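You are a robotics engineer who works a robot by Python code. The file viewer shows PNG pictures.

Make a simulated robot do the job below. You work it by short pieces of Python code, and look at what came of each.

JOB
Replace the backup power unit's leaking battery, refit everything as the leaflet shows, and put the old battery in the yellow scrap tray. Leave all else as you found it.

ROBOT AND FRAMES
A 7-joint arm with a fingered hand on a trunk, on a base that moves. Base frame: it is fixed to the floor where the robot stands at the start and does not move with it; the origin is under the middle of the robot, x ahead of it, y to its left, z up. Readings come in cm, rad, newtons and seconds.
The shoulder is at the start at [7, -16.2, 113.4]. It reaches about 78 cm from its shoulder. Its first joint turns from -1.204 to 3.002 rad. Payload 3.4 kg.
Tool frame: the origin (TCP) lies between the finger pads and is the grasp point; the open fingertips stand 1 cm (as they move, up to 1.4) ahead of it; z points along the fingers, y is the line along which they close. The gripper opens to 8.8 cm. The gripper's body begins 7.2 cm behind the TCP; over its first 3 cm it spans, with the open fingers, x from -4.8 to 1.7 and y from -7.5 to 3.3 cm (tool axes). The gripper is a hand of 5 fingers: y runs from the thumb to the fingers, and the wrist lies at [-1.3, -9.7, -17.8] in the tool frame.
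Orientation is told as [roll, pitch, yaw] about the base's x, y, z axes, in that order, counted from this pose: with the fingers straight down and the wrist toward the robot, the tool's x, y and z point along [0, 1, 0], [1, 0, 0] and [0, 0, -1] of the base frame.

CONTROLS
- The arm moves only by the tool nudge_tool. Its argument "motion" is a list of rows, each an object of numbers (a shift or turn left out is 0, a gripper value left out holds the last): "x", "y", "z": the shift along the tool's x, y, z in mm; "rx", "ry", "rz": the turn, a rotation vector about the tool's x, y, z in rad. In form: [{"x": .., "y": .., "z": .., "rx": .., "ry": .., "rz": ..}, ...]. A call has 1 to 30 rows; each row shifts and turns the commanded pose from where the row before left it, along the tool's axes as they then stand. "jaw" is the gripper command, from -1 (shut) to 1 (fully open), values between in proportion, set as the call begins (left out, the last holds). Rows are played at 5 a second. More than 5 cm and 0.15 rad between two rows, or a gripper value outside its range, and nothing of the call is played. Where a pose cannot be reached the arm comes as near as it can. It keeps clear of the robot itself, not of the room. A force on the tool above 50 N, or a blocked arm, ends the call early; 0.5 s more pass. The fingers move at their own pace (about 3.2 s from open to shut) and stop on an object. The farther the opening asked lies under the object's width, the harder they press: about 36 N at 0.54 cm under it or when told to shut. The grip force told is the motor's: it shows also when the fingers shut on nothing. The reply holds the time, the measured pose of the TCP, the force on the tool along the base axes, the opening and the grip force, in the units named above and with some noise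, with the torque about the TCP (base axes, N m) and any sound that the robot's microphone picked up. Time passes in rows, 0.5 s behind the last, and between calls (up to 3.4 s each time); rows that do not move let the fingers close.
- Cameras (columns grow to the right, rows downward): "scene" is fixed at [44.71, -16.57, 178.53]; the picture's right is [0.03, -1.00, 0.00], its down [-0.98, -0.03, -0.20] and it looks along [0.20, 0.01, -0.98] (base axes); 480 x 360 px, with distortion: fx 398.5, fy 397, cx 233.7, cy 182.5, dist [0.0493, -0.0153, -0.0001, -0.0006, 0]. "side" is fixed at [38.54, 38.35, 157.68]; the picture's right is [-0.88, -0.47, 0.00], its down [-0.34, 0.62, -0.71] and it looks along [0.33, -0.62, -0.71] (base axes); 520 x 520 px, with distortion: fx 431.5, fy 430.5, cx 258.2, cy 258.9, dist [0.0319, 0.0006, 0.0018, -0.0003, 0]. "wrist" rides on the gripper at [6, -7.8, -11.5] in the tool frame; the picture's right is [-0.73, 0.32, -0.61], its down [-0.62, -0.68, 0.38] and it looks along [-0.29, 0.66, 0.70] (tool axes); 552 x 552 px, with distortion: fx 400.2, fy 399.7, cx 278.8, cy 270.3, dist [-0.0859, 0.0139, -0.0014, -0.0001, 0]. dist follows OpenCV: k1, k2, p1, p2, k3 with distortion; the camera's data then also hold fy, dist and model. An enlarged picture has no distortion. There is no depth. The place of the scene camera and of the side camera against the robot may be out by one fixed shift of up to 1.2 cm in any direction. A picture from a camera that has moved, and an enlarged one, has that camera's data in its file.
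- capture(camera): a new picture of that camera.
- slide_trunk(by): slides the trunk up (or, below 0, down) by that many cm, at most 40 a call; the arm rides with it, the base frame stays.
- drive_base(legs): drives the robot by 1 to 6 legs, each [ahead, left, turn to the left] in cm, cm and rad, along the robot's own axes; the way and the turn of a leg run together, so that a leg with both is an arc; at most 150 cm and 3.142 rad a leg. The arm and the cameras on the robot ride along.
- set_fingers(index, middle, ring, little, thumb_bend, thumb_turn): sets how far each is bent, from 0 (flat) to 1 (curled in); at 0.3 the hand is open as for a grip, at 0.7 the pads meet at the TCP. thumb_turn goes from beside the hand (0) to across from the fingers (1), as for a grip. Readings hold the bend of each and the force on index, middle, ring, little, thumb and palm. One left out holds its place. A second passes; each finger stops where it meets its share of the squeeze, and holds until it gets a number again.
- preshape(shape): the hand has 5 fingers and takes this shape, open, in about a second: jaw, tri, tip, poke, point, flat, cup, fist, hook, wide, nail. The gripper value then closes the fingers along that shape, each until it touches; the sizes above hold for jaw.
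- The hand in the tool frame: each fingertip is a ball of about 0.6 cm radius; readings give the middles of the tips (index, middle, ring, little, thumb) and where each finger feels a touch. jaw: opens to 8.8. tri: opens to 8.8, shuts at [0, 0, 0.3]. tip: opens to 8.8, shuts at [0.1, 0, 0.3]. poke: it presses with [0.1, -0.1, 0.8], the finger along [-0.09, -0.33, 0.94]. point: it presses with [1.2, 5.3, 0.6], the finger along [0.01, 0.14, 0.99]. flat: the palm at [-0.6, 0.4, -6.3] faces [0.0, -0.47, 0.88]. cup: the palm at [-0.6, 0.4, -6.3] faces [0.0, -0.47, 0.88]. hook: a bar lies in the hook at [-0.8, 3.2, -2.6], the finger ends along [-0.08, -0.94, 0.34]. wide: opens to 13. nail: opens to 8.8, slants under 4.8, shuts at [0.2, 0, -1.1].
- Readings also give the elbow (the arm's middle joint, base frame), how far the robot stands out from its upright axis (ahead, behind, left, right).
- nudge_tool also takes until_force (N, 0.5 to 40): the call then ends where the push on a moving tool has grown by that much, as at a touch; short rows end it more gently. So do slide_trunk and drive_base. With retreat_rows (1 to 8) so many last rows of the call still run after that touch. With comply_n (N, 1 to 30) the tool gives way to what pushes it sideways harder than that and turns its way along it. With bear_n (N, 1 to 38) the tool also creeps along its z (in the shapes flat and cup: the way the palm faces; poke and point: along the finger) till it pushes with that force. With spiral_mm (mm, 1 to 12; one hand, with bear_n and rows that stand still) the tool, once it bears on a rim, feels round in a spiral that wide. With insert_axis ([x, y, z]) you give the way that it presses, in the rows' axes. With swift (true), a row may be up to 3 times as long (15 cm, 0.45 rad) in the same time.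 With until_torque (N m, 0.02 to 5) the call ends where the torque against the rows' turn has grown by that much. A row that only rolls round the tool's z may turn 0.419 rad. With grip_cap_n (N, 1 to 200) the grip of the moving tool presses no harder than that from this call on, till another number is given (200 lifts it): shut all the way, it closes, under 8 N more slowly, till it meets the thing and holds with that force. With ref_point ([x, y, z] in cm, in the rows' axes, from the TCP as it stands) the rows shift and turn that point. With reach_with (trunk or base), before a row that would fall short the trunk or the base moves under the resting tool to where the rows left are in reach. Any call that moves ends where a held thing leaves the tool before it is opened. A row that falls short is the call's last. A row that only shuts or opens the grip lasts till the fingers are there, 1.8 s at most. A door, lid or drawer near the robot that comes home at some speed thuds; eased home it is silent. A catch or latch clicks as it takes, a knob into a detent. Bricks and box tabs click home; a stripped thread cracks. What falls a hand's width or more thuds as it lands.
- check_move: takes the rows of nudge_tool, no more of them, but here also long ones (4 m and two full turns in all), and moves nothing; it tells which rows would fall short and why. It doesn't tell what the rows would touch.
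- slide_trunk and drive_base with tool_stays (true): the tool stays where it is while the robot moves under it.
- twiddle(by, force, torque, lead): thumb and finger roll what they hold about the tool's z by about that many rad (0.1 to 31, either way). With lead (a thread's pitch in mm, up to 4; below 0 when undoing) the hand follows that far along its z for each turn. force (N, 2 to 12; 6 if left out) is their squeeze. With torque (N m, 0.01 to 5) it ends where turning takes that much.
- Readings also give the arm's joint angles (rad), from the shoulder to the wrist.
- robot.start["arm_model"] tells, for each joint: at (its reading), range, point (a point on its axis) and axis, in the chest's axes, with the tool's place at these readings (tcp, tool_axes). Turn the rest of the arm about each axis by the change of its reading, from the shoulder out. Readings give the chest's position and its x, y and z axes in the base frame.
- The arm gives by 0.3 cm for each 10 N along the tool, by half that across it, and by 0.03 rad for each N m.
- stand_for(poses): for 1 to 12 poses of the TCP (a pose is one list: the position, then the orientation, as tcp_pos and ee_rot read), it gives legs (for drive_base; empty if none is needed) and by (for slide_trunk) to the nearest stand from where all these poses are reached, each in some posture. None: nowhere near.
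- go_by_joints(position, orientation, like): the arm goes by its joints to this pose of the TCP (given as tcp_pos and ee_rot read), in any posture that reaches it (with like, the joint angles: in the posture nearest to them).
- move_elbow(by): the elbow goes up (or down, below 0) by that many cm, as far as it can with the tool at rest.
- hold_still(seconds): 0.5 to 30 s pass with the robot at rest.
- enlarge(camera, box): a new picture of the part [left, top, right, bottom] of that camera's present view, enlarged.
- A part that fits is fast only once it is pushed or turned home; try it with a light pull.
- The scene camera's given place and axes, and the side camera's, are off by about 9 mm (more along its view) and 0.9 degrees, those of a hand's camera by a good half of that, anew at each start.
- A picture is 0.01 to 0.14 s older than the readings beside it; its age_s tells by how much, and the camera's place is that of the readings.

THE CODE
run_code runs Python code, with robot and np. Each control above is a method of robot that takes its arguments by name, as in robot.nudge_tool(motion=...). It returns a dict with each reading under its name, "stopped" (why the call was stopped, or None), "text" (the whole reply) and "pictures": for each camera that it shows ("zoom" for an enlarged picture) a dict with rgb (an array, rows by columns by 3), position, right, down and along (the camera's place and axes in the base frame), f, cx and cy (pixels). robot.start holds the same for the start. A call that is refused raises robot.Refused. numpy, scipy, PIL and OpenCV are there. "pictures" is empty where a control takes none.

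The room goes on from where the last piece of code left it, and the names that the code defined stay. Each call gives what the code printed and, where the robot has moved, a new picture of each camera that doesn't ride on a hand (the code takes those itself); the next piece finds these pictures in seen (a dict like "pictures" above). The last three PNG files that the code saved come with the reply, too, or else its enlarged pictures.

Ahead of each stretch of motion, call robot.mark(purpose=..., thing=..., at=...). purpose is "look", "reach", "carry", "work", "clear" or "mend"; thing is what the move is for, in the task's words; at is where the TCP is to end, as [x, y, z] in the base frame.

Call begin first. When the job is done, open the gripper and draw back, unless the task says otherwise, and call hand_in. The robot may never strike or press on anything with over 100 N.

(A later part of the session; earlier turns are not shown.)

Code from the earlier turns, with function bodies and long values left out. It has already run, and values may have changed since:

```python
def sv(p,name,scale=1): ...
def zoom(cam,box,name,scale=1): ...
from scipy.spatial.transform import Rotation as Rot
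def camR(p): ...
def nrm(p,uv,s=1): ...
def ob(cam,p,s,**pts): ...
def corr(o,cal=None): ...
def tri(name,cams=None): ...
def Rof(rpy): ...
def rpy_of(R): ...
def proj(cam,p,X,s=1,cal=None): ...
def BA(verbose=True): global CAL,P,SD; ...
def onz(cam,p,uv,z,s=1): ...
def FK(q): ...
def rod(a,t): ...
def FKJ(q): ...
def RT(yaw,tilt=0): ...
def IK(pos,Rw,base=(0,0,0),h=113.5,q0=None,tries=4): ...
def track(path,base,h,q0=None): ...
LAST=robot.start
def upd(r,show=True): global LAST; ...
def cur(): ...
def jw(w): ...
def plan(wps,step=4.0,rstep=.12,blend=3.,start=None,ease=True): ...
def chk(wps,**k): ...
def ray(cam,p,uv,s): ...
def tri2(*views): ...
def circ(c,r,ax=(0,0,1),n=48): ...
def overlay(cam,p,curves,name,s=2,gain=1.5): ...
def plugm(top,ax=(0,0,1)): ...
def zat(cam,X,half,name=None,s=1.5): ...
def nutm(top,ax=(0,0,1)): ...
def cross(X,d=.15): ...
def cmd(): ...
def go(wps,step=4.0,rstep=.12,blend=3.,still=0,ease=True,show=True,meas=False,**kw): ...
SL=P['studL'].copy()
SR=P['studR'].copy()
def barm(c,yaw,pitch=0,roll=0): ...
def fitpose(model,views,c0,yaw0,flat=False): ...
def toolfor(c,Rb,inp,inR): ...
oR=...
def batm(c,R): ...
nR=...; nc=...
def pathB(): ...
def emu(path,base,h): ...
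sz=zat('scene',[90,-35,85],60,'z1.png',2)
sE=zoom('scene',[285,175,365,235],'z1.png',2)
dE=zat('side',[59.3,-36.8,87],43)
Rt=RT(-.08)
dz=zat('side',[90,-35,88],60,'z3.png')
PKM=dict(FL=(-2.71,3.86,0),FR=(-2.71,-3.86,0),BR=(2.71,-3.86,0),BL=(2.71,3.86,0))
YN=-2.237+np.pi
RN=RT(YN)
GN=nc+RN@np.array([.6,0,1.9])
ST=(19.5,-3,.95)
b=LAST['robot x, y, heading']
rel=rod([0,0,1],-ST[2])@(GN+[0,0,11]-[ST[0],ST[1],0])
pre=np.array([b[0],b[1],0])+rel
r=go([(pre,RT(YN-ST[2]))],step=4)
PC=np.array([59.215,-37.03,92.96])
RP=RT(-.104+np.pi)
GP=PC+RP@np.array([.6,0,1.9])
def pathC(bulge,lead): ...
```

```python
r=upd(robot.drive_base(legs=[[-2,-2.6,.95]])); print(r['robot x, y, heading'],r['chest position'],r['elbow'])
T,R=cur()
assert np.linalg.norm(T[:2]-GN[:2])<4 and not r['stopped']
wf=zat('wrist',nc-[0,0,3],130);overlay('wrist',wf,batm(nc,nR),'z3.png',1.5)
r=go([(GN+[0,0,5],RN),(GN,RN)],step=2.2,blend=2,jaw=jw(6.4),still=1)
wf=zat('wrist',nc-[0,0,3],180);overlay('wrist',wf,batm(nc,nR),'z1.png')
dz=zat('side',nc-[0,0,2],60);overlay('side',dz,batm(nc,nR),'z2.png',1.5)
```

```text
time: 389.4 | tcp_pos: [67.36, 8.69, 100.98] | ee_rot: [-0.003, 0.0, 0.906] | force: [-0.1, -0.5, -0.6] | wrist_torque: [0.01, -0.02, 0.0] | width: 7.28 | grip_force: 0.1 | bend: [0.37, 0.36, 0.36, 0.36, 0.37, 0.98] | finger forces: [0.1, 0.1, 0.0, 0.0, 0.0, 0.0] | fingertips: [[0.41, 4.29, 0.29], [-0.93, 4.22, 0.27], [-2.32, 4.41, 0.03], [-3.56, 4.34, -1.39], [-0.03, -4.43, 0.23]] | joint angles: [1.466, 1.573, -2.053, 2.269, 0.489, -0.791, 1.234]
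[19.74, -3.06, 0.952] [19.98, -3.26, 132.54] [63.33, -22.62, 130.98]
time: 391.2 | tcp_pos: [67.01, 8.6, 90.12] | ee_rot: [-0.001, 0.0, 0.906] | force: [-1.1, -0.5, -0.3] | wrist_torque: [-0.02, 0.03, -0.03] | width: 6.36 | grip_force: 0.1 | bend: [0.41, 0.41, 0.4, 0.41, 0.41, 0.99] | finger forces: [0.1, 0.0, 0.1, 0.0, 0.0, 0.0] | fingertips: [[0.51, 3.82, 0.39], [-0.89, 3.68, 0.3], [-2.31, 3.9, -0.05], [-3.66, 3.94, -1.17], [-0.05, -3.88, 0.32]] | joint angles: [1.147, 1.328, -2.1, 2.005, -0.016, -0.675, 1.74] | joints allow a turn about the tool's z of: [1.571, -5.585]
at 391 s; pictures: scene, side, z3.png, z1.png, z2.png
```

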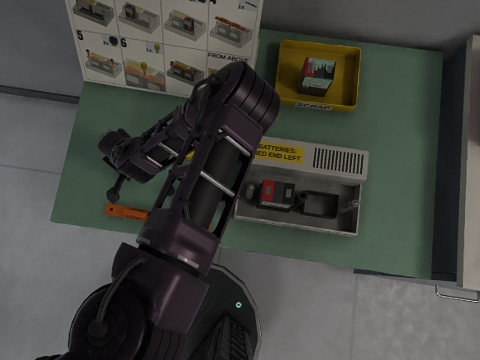

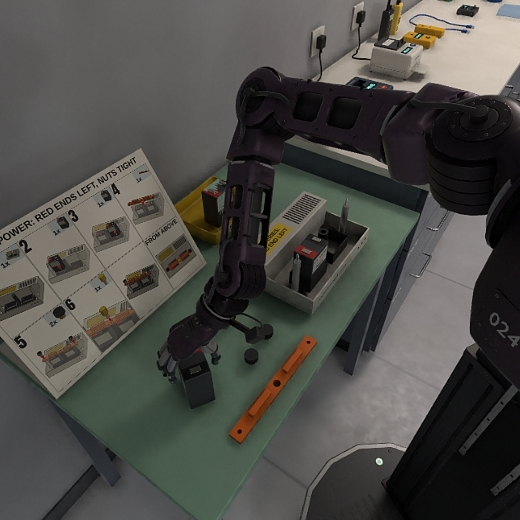

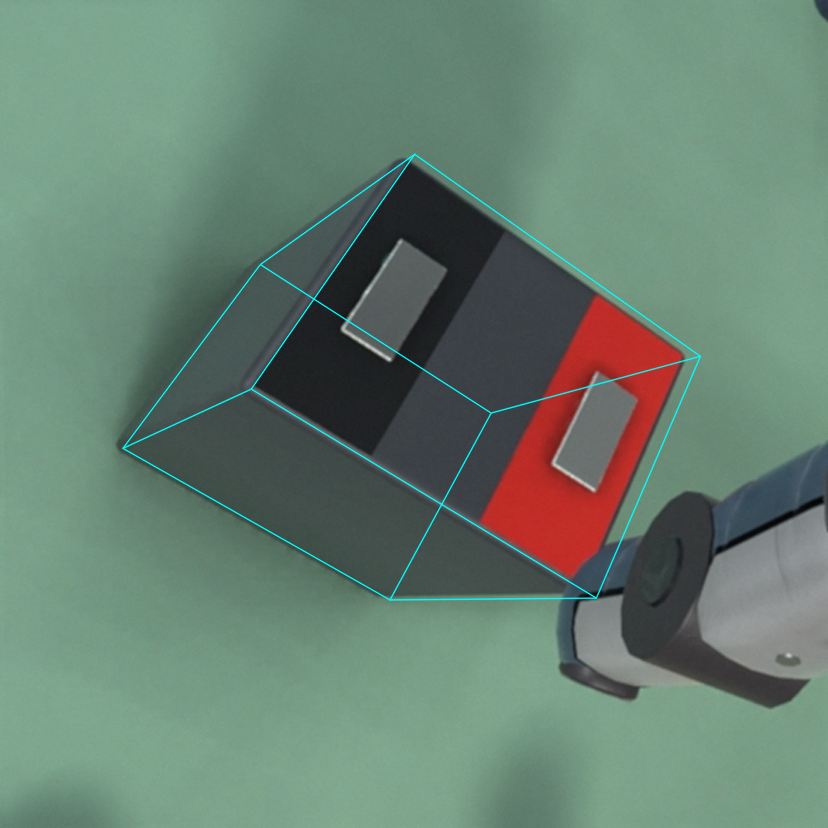

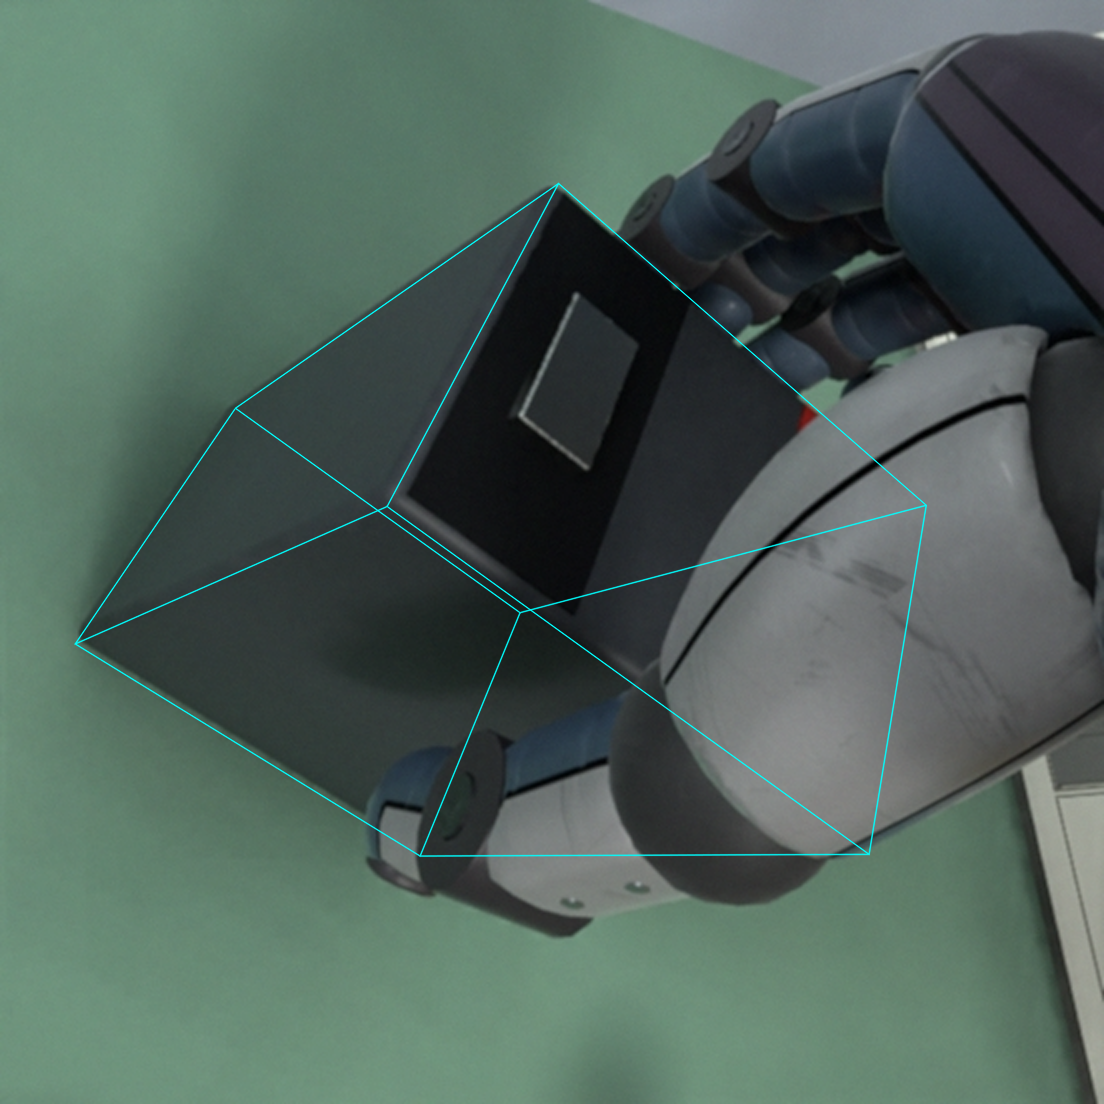

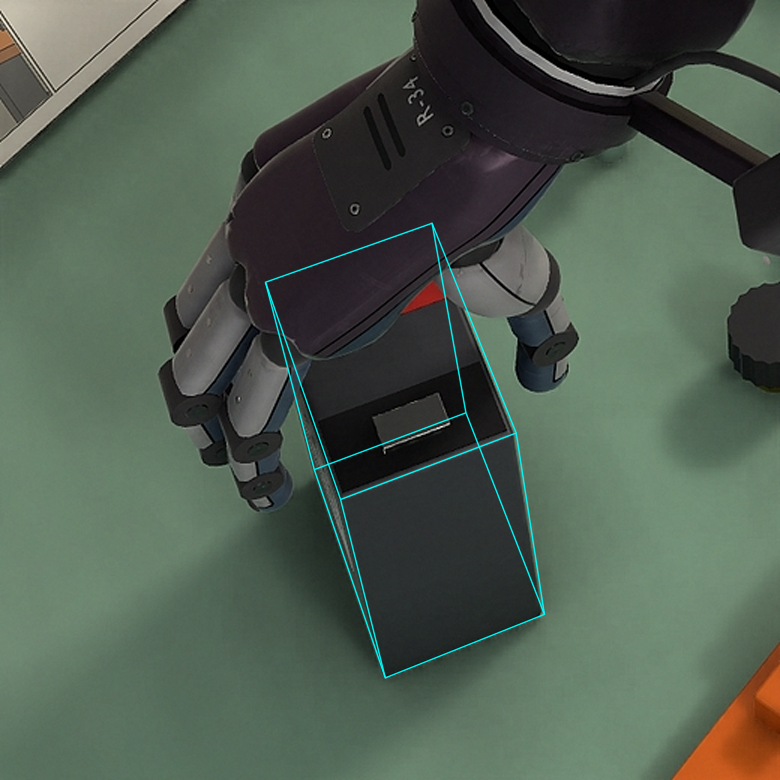

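```python
r=upd(robot.nudge_tool(motion=[{'x':0}],jaw=-1,grip_cap_n=28))
assert r['finger forces'][4]>15 and 3.2<r['width']<5
NG=cur(); ninp=NG[1].T@(nc-NG[0]); ninR=NG[1].T@nR
YP=np.pi-.104
wps=[(GN+[0,0,6],RN)]+[(np.r_[(GN+(GP-GN)*a)[:2],z],RT(YN+(YP-YN)*a)) for a,z in ((.2,103.5),(.45,106),(.8,106),(1,104.5))]
print(robot.check_move(motion=plan(wps,step=4,rstep=.1,start=cmd()))['text'][:100])
robot.mark(purpose='carry',thing='new battery',at=list(map(float,GP)))
r=go(wps,step=3,rstep=.095,still=1)
T,R=cur(); bc2=T+R@ninp; bR2=R@ninR
wf=zat('wrist',bc2-[0,0,5],200);overlay('wrist',wf,batm(bc2,bR2),'z1.png',2,2)
dz=zat('side',bc2-[0,0,9],55);overlay('side',dz,batm(bc2,bR2),'z2.png',2,2)
sz=zat('scene',bc2-[0,0,9],55);overlay('scene',sz,batm(bc2,bR2),'z3.png',2,2)
```

```text
time: 393.1 | tcp_pos: [67.04, 8.56, 90.14] | ee_rot: [0.001, 0.003, 0.908] | force: [0.5, -0.9, 0.7] | mean force: [0.49, 0.1, -0.02] | wrist_torque: [0.0, 0.09, 0.03] | width: 3.5 | grip_force: 28.2 | bend: [0.51, 0.51, 0.52, 0.54, 0.55, 1.0] | finger forces: [15.2, 8.1, 3.4, 1.7, 28.2, 0.1] | fingertips: [[0.43, 2.68, 0.37], [-0.98, 2.69, 0.3], [-2.3, 2.69, -0.03], [-3.6, 2.61, -1.01], [0.05, -2.65, 0.35]] | touch: [[0.52, 2.4, 0.36], [-0.91, 2.22, 0.32], [-2.32, 2.32, -0.02], [-3.6, 2.25, -0.98], [0.21, -2.34, 0.29]] | joint angles: [1.148, 1.33, -2.1, 2.005, -0.012, -0.674, 1.735] | joints allow a turn about the tool's z of: [1.571, -5.585]
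every row is in reach
fingertips at the last pose, as now bent (base frame): [[56.5, -37.9, 104.2], 
time: 400.2 | tcp_pos: [59.36, -37.66, 104.36] | ee_rot: [-0.002, -0.003, 3.034] | force: [-0.5, 0.2, -7.9] | wrist_torque: [-0.05, 0.03, 0.01] | width: 3.35 | grip_force: 28.5 | bend: [0.52, 0.51, 0.52, 0.54, 0.55, 1.0] | finger forces: [14.0, 8.7, 3.3, 2.4, 28.5, 0.0] | fingertips: [[0.37, 2.63, 0.29], [-1.03, 2.55, 0.46], [-2.29, 2.64, 0.04], [-3.6, 2.61, -1.01], [-0.09, -2.72, 0.29]] | touch: [[0.42, 2.32, 0.28], [-0.92, 2.27, 0.36], [-2.26, 2.17, 0.05], [-3.63, 2.16, -1.01], [-0.16, -2.44, 0.31]] | joint angles: [-0.031, 2.025, -1.766, 1.532, -0.199, 1.038, -0.508] | joints allow a turn about the tool's z of: [4.014, -1.222]
at 400 s; pictures: scene, side, z1.png, z2.png, z3.png
```

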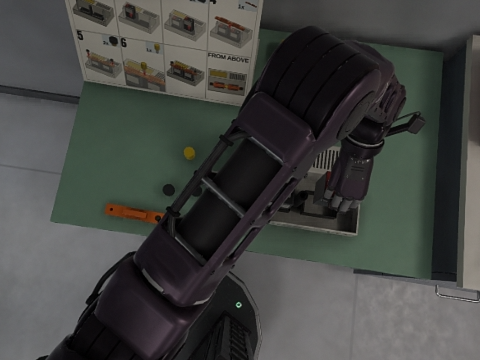

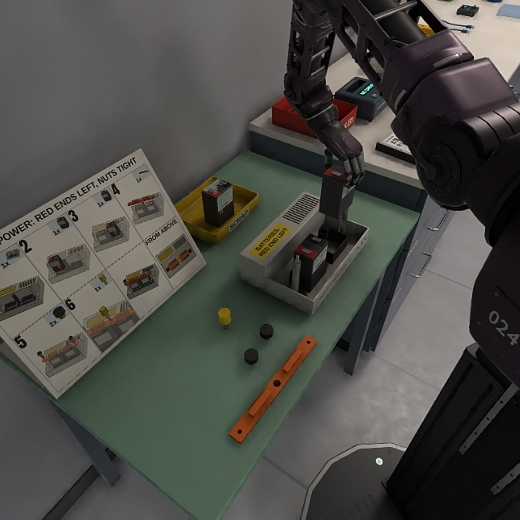

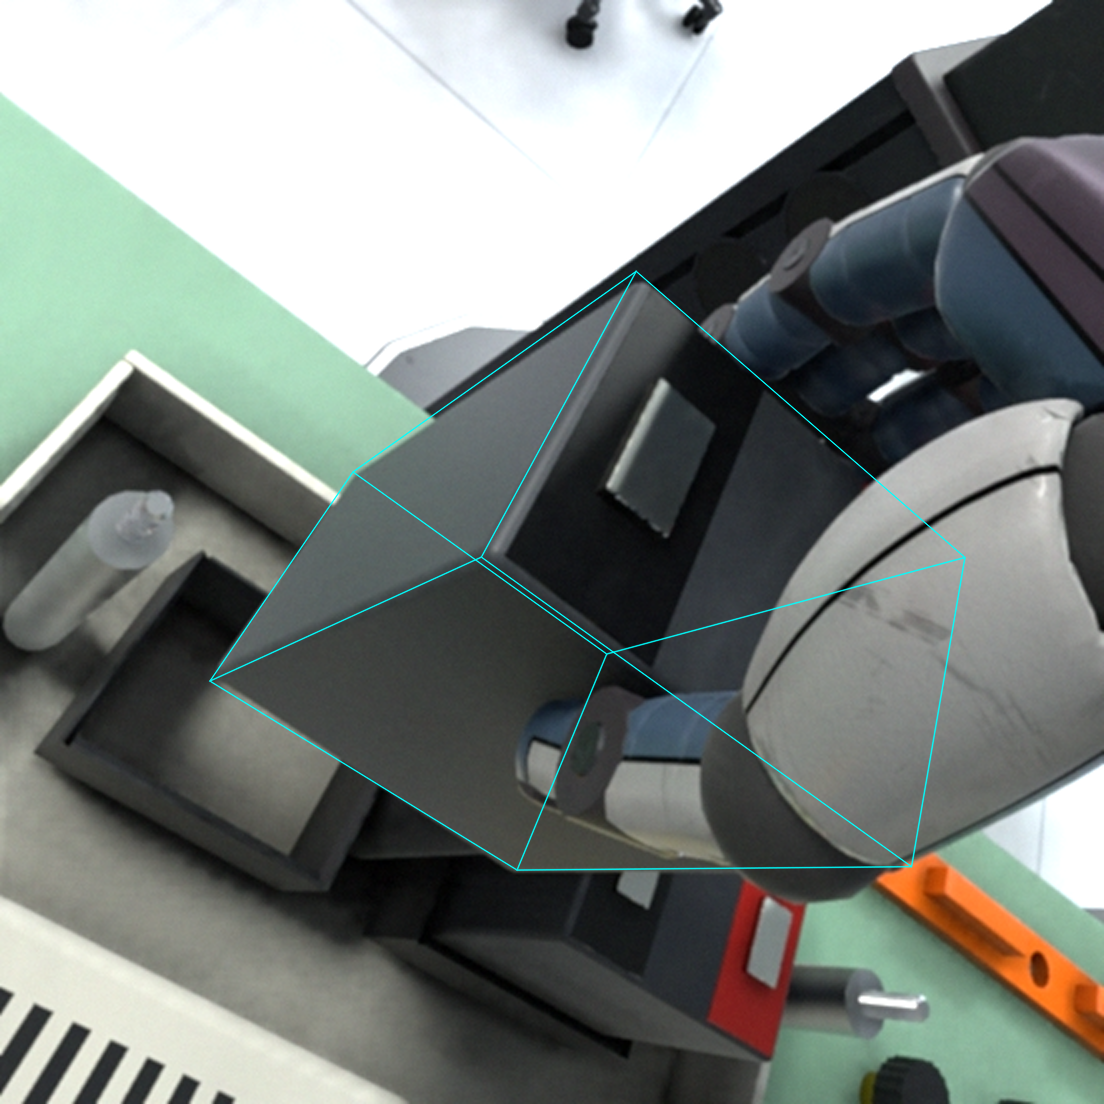

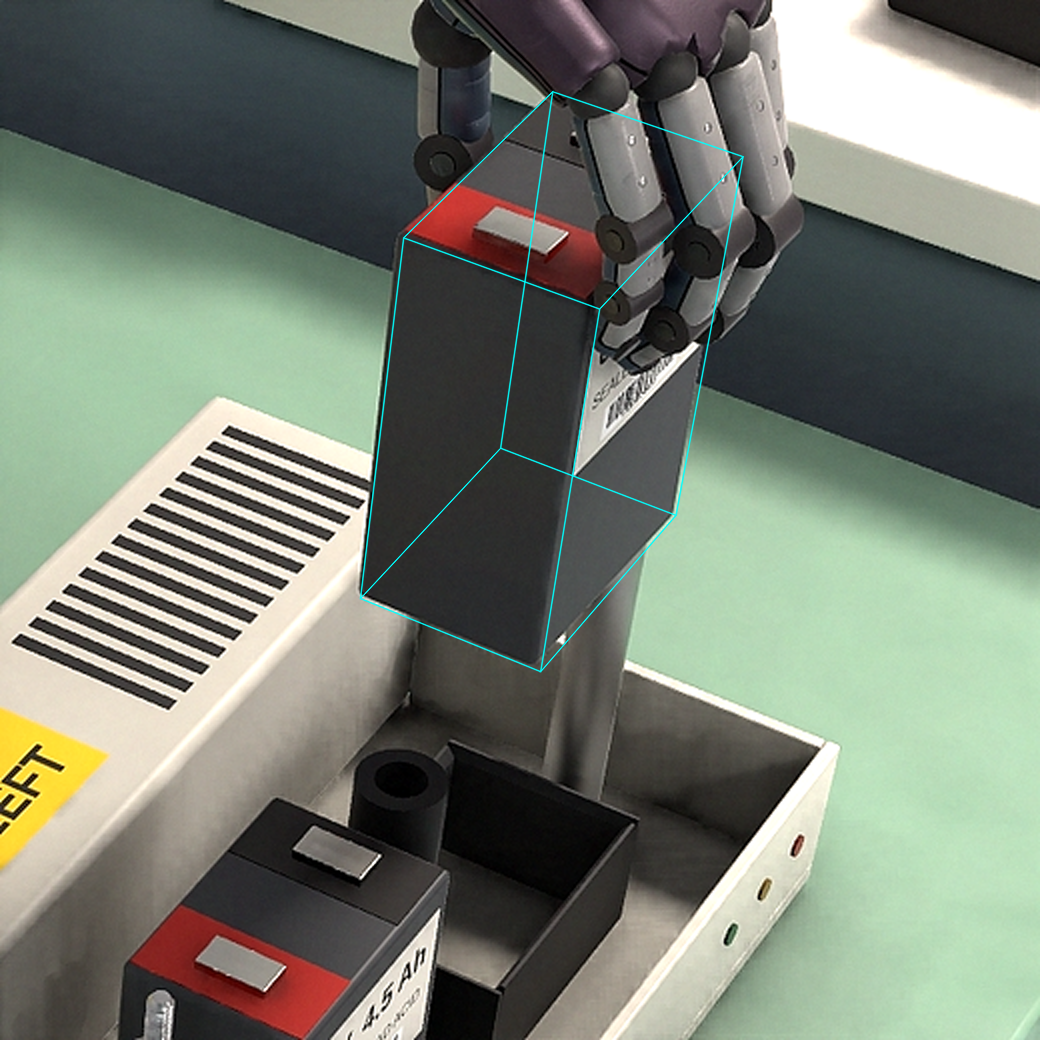

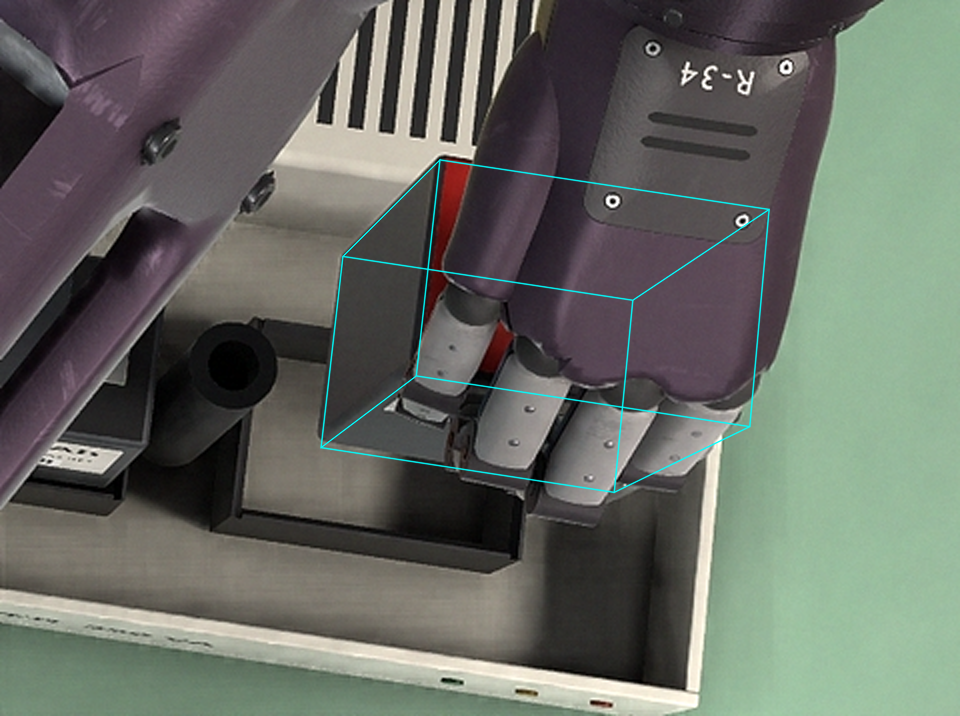

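```python
ob('wrist',wf,2,studR=(158,502),studL=(921,1007))
print(bc2,Rot.from_matrix(bR2).as_euler('xyz'),proj('wrist',wf,SR,2),proj('wrist',wf,SL,2))
Tt,Rt=toolfor(PC+[-.08,0,0],rod([0,0,1],-.104),ninp,ninR); print(Tt,rpy_of(Rt))
r=go([(Tt+[0,0,4.2],Rt)],step=2,still=1)
T,R=cur(); bc2=T+R@ninp; bR2=R@ninR; print(bc2,bc2-10*bR2[:,2],Rot.from_matrix(bR2).as_euler('xyz'))
dz=zat('side',bc2-[0,0,8],43);overlay('side',dz,batm(bc2,bR2)[1:2],'z2.png',2,2.5)
sz=zat('scene',bc2-[0,0,9],40);overlay('scene',sz,batm(bc2,bR2)[1:2],'z3.png',2,2.5)
```

```text
[ 59.371 -37.089 106.26 ] [ 0.003  0.006 -0.111] [167.679 505.853] [ 929.902 1011.993]
[ 59.139 -37.608  91.062] [0.001 0.003 3.041]
time: 402.0 | tcp_pos: [58.96, -37.56, 95.14] | ee_rot: [-0.002, 0.003, 3.043] | force: [-0.7, -0.3, -7.4] | wrist_torque: [-0.02, 0.02, -0.02] | width: 3.35 | grip_force: 27.4 | bend: [0.52, 0.51, 0.52, 0.54, 0.55, 1.0] | finger forces: [13.9, 8.7, 3.5, 2.4, 28.4, 0.0] | fingertips: [[0.37, 2.63, 0.29], [-1.03, 2.55, 0.46], [-2.29, 2.64, 0.04], [-3.6, 2.61, -1.01], [-0.09, -2.72, 0.29]] | touch: [[0.39, 2.26, 0.31], [-0.9, 2.35, 0.39], [-2.3, 2.33, -0.06], [-3.6, 2.21, -0.95], [-0.1, -2.42, 0.26]] | joint angles: [-0.014, 1.765, -1.784, 1.377, -0.169, 0.932, -0.485] | joints allow a turn about the tool's z of: [1.047, -1.047]
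[ 58.954 -36.988  97.039] [ 58.957 -36.959  87.039] [ 0.003  0.    -0.102]
at 402 s; pictures: scene, side, z2.png, z3.png
```

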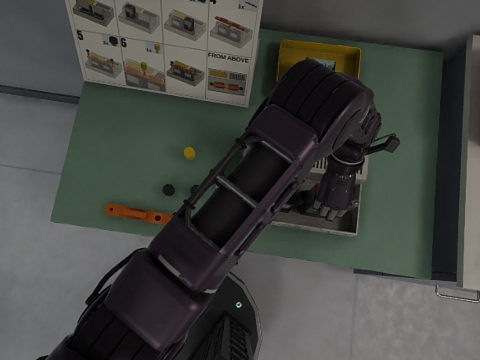

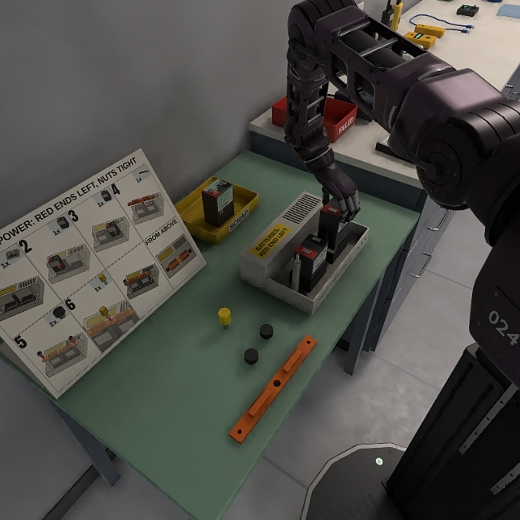

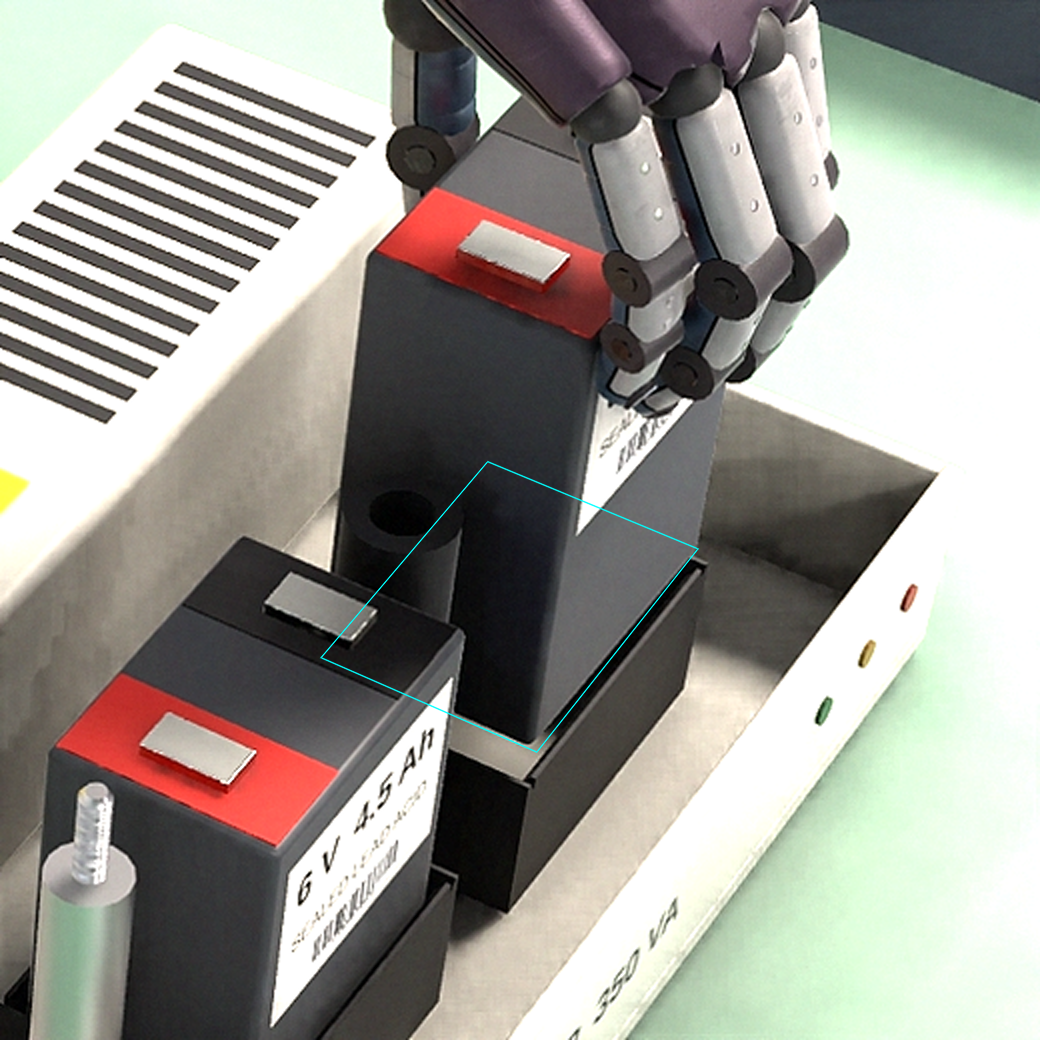

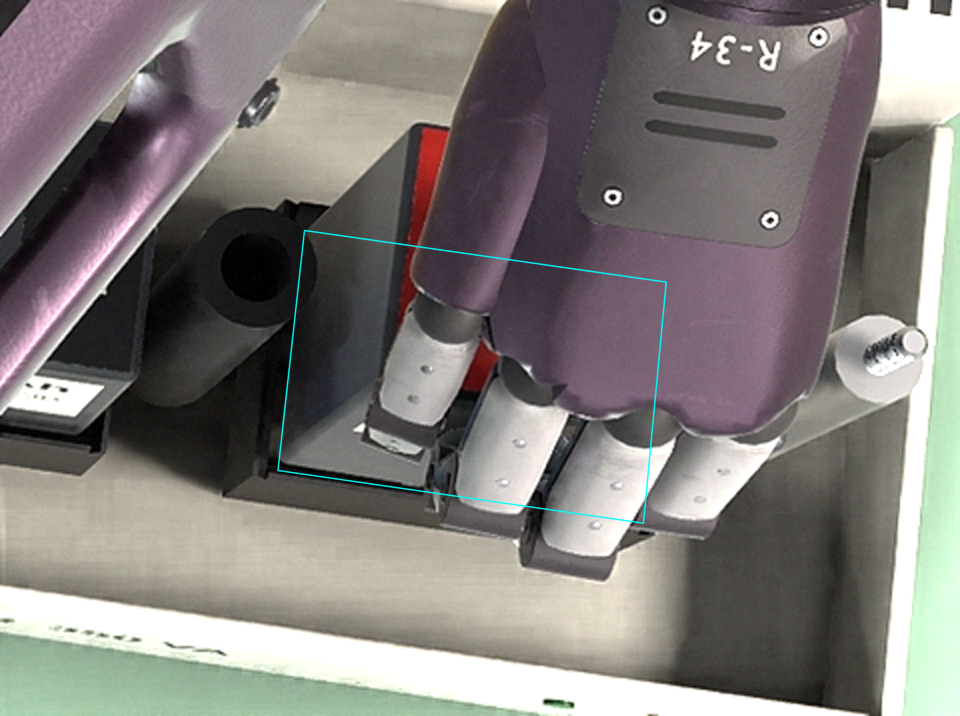

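```python
c=cmd()
rows=plan([(c[0]+[.15,-.03,-.4],c[1]),(c[0]+[.15,-.03,-3.6],c[1])],step=.4,blend=.1,start=c,ease=False)+[{'z':1.3}]*9
r=upd(robot.nudge_tool(motion=rows,until_force=10))
dz=zat('side',PC-[0,0,3],43);overlay('side',dz,batm(PC,oR)[0:1],'z2.png',2,2.5)
```

```text
time: 406.0 | tcp_pos: [59.26, -37.67, 90.98] | ee_rot: [-0.002, 0.005, 3.044] | force: [-2.1, 0.0, 1.4] | wrist_torque: [-0.03, -0.02, 0.05] | width: 3.34 | grip_force: 27.8 | bend: [0.52, 0.52, 0.52, 0.54, 0.55, 1.0] | finger forces: [13.7, 9.1, 3.6, 3.0, 27.6, 0.1] | fingertips: [[0.46, 2.6, 0.27], [-0.88, 2.65, 0.3], [-2.29, 2.64, 0.04], [-3.51, 2.69, -1.0], [0.02, -2.62, 0.21]] | touch: [[0.55, 2.35, 0.34], [-0.92, 2.34, 0.28], [-2.37, 2.3, -0.06], [-3.46, 2.25, -1.0], [-0.07, -2.38, 0.36]] | joint angles: [-0.014, 1.625, -1.787, 1.234, -0.141, 0.941, -0.485] | joints allow a turn about the tool's z of: [3.84, -1.92]
at 406 s; pictures: scene, side, z2.png
```

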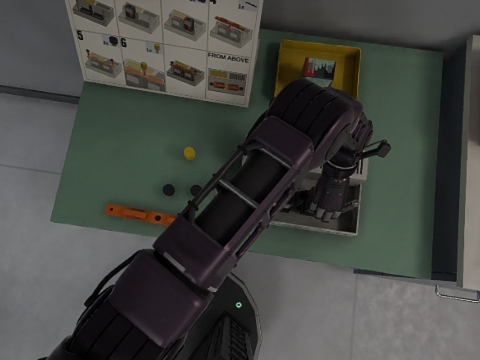

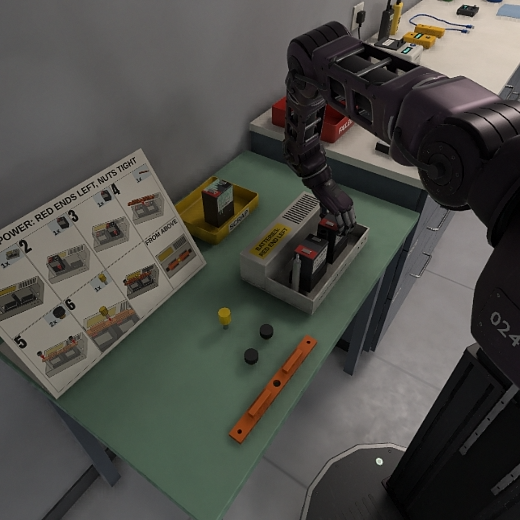

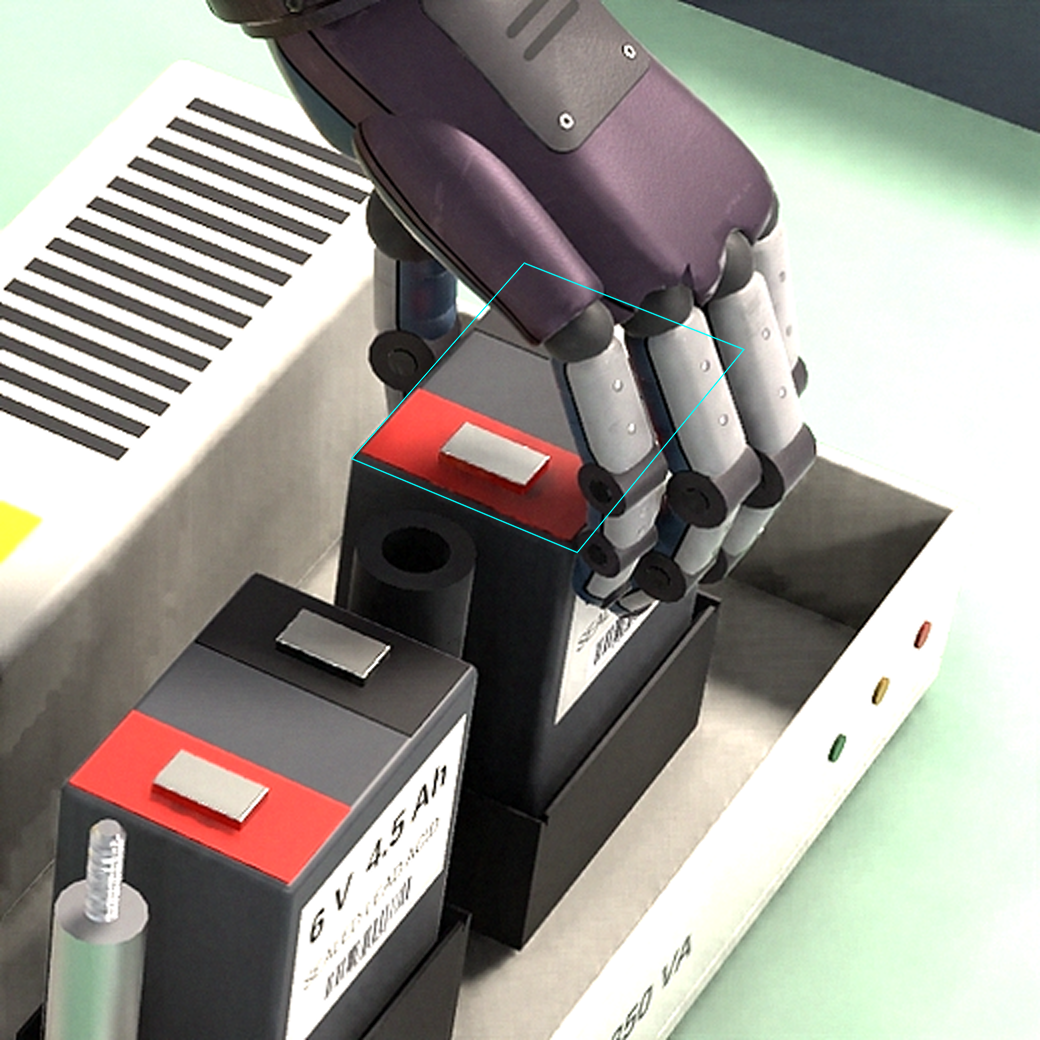

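```python
dB=zat('side',[55,.7,83],62,'z1.png',2)
b=LAST['robot x, y, heading'];h=LAST['chest position'][2]; q=np.array(LAST['joint angles'])
pb=[([59.2,-37.6,99],RP),([56,-20,101],RP),([54.4,-4.6,97],RP),([54.4,-4.6,84],RP),([54.4,-4.6,100],RP),([57,-20,101],RP),([59.2,-37,99],RP),([59.2,-37,95.1],RP)]
print(track(pb,b,h,q)); print(emu(pb,b,h))
for nm,X in (('nut1',[61.5,-1.5,84.3]),('nut2',[61.5,-8,84.3]),('NL',[61,-20.6,96.7]),('NR',[58.6,-42.9,96.7]),('plug',[70,-6,86.4]),('sock',[59.8,-31.8,96])):
    print(nm,track([(X,RT(y)) for y in np.arange(3.5,-1.01,-.5)],b,h,q)[0])
```

```text
([0.44, 0.46, 0.37, 0.58, 0.31, 0.49, 0.45, 0.47], array([-0.278,  1.746, -1.575,  1.353, -0.08 ,  0.947, -0.533]))
every row is in reach
nut1 [0.3, 0.44, 0.68, 0.85, 0.68, 0.56, 0.46, 0.17, 0.13, 0.0]
nut2 [0.33, 0.47, 0.7, 0.9, 0.76, 0.61, 0.27, -0.88, 0.12, 0.04]
NL [0.52, 0.55, 0.59, 0.6, 0.56, 0.48, 0.31, 0.16, -2.01, -6.02]
NR [0.68, 0.3, -0.3, -2.93, -4.02, -3.6, -2.12, 0.01, 0.26, 0.15]
plug [0.17, 0.23, 0.41, 0.73, 0.97, 0.27, 0.49, 0.3, 0.18, 0.08]
sock [0.66, 0.52, 0.36, 0.24, 0.16, 0.13, 0.15, 0.21, 0.2, -2.08]
at 406 s; pictures: scene, side, z1.png
```

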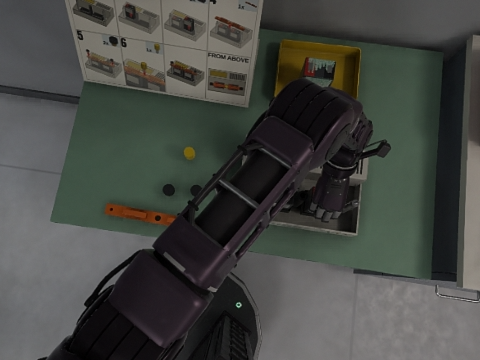

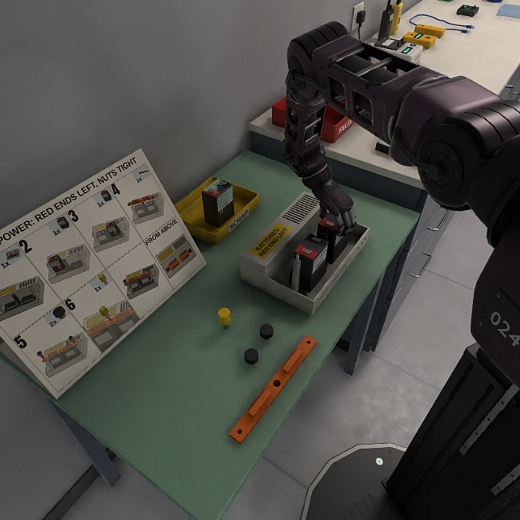

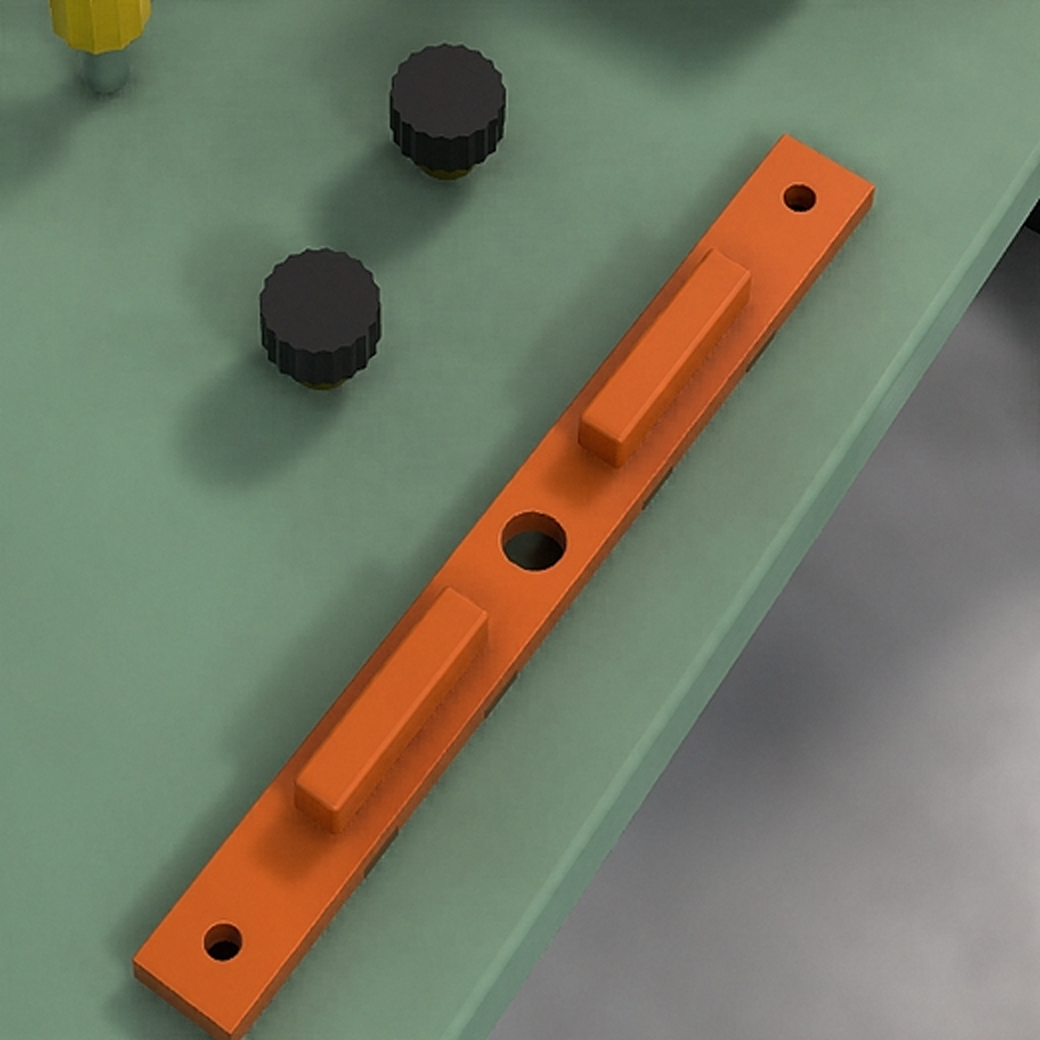

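```python
pts={k:onz('side',dB,uv,82.92,2) for k,uv in dict(BL=(134,960),FL=(231,1034),BR=(786,135),FR=(875,187),hL=(223,942),hR=(800,198),hC=(534,541)).items()}
for k,v in pts.items(): print(k,v)
print(np.linalg.norm(pts['hL']-pts['hR']))
N1=onz('side',dB,(320,300),84.65,2);N2=onz('side',dB,(448,90),84.65,2);print(N1,N2)
ub=(pts['hL']-pts['hR']);ub/=np.linalg.norm(ub);yb=np.arctan2(ub[1],ub[0])-np.pi/2; bc=(pts['hL']+pts['hR']+pts['hC'])/3
G2=bc-5.4*ub+[0,0,1.02]; RG2=RT(yb+np.pi); print(yb,G2)
robot.mark(purpose='clear',thing='new battery',at=[59.2,-37.6,98])
r=upd(robot.nudge_tool(motion=[{'x':0}],jaw=jw(6.2)))
robot.mark(purpose='reach',thing='hold-down bar',at=list(map(float,G2)))
c=cmd()
r=go([(c[0]+[0,0,8.5],c[1]),([55.5,-15,99],RG2),(G2+[0,0,10],RG2),(G2+[0,0,6],RG2)],step=4)
wB2=robot.capture(camera='wrist')['pictures']['wrist'];overlay('wrist',wB2,barm(bc,yb)[2:],'z3.png')
r=go([(G2+[0,0,.05],RG2)],step=1.3,jaw=jw(3.0),still=1)
wf=robot.capture(camera='wrist')['pictures']['wrist'];overlay('wrist',wf,barm(bc,yb)[2:],'z1.png')
dz=zat('side',G2,43);overlay('side',dz,[],'z2.png')
```

```text
BL [57.709 13.112 82.92 ]
FL [55.202 13.473 82.92 ]
BR [ 54.116 -11.798  82.92 ]
FR [ 51.614 -11.437  82.92 ]
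hL [56.285 11.924 82.92 ]
hR [ 53.084 -10.294  82.92 ]
hC [54.684  0.813 82.92 ]
22.44697044339379
[61.359 -1.418 84.65 ] [61.463 -7.981 84.65 ]
-0.1431007466934493 [53.914 -4.53  83.94 ]
time: 408.2 | tcp_pos: [59.4, -37.61, 91.05] | ee_rot: [-0.002, 0.003, 3.043] | force: [-0.4, 0.6, -0.6] | mean force: [-0.69, -0.02, -1.57] | wrist_torque: [0.0, 0.03, 0.01] | width: 6.26 | grip_force: 0.2 | bend: [0.41, 0.41, 0.42, 0.42, 0.42, 0.99] | finger forces: [0.0, 0.1, 0.1, 0.0, 0.1, 0.0] | fingertips: [[0.52, 3.73, 0.36], [-0.98, 3.74, 0.29], [-2.37, 3.75, 0.09], [-3.61, 3.9, -1.21], [0.02, -3.71, 0.2]] | joint angles: [-0.016, 1.628, -1.787, 1.234, -0.138, 0.944, -0.487] | joints allow a turn about the tool's z of: [3.84, -1.745]
time: 412.3 | tcp_pos: [54.33, -4.55, 90.04] | ee_rot: [-0.001, -0.001, 2.997] | force: [-0.1, -0.2, -0.7] | wrist_torque: [-0.03, -0.03, -0.04] | width: 6.21 | grip_force: 0.1 | bend: [0.41, 0.41, 0.42, 0.42, 0.43, 0.99] | finger forces: [0.0, 0.0, 0.0, 0.0, 0.0, 0.0] | fingertips: [[0.52, 3.73, 0.36], [-0.98, 3.74, 0.29], [-2.33, 3.78, 0.05], [-3.61, 3.9, -1.21], [0.02, -3.71, 0.2]] | joint angles: [-0.426, 1.344, -0.367, 1.965, -1.395, 1.04, 1.241] | joints allow a turn about the tool's z of: [0.698, -2.094]
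time: 414.0 | tcp_pos: [53.91, -4.56, 83.85] | ee_rot: [-0.001, -0.001, 2.999] | force: [-0.7, 0.2, 0.4] | wrist_torque: [0.03, 0.0, -0.04] | width: 3.02 | grip_force: 0.0 | bend: [0.56, 0.56, 0.56, 0.56, 0.56, 1.0] | finger forces: [0.1, 0.1, 0.0, 0.1, 0.0, 0.1] | fingertips: [[0.48, 2.1, 0.3], [-0.87, 2.06, 0.44], [-2.29, 2.22, 0.03], [-3.49, 2.3, -1.01], [0.08, -2.23, 0.25]] | joint angles: [-0.305, 1.134, -0.473, 1.763, -1.52, 1.108, 1.155] | joints allow a turn about the tool's z of: [1.222, -2.269]
at 414 s; pictures: scene, side, z3.png, z1.png, z2.png
```

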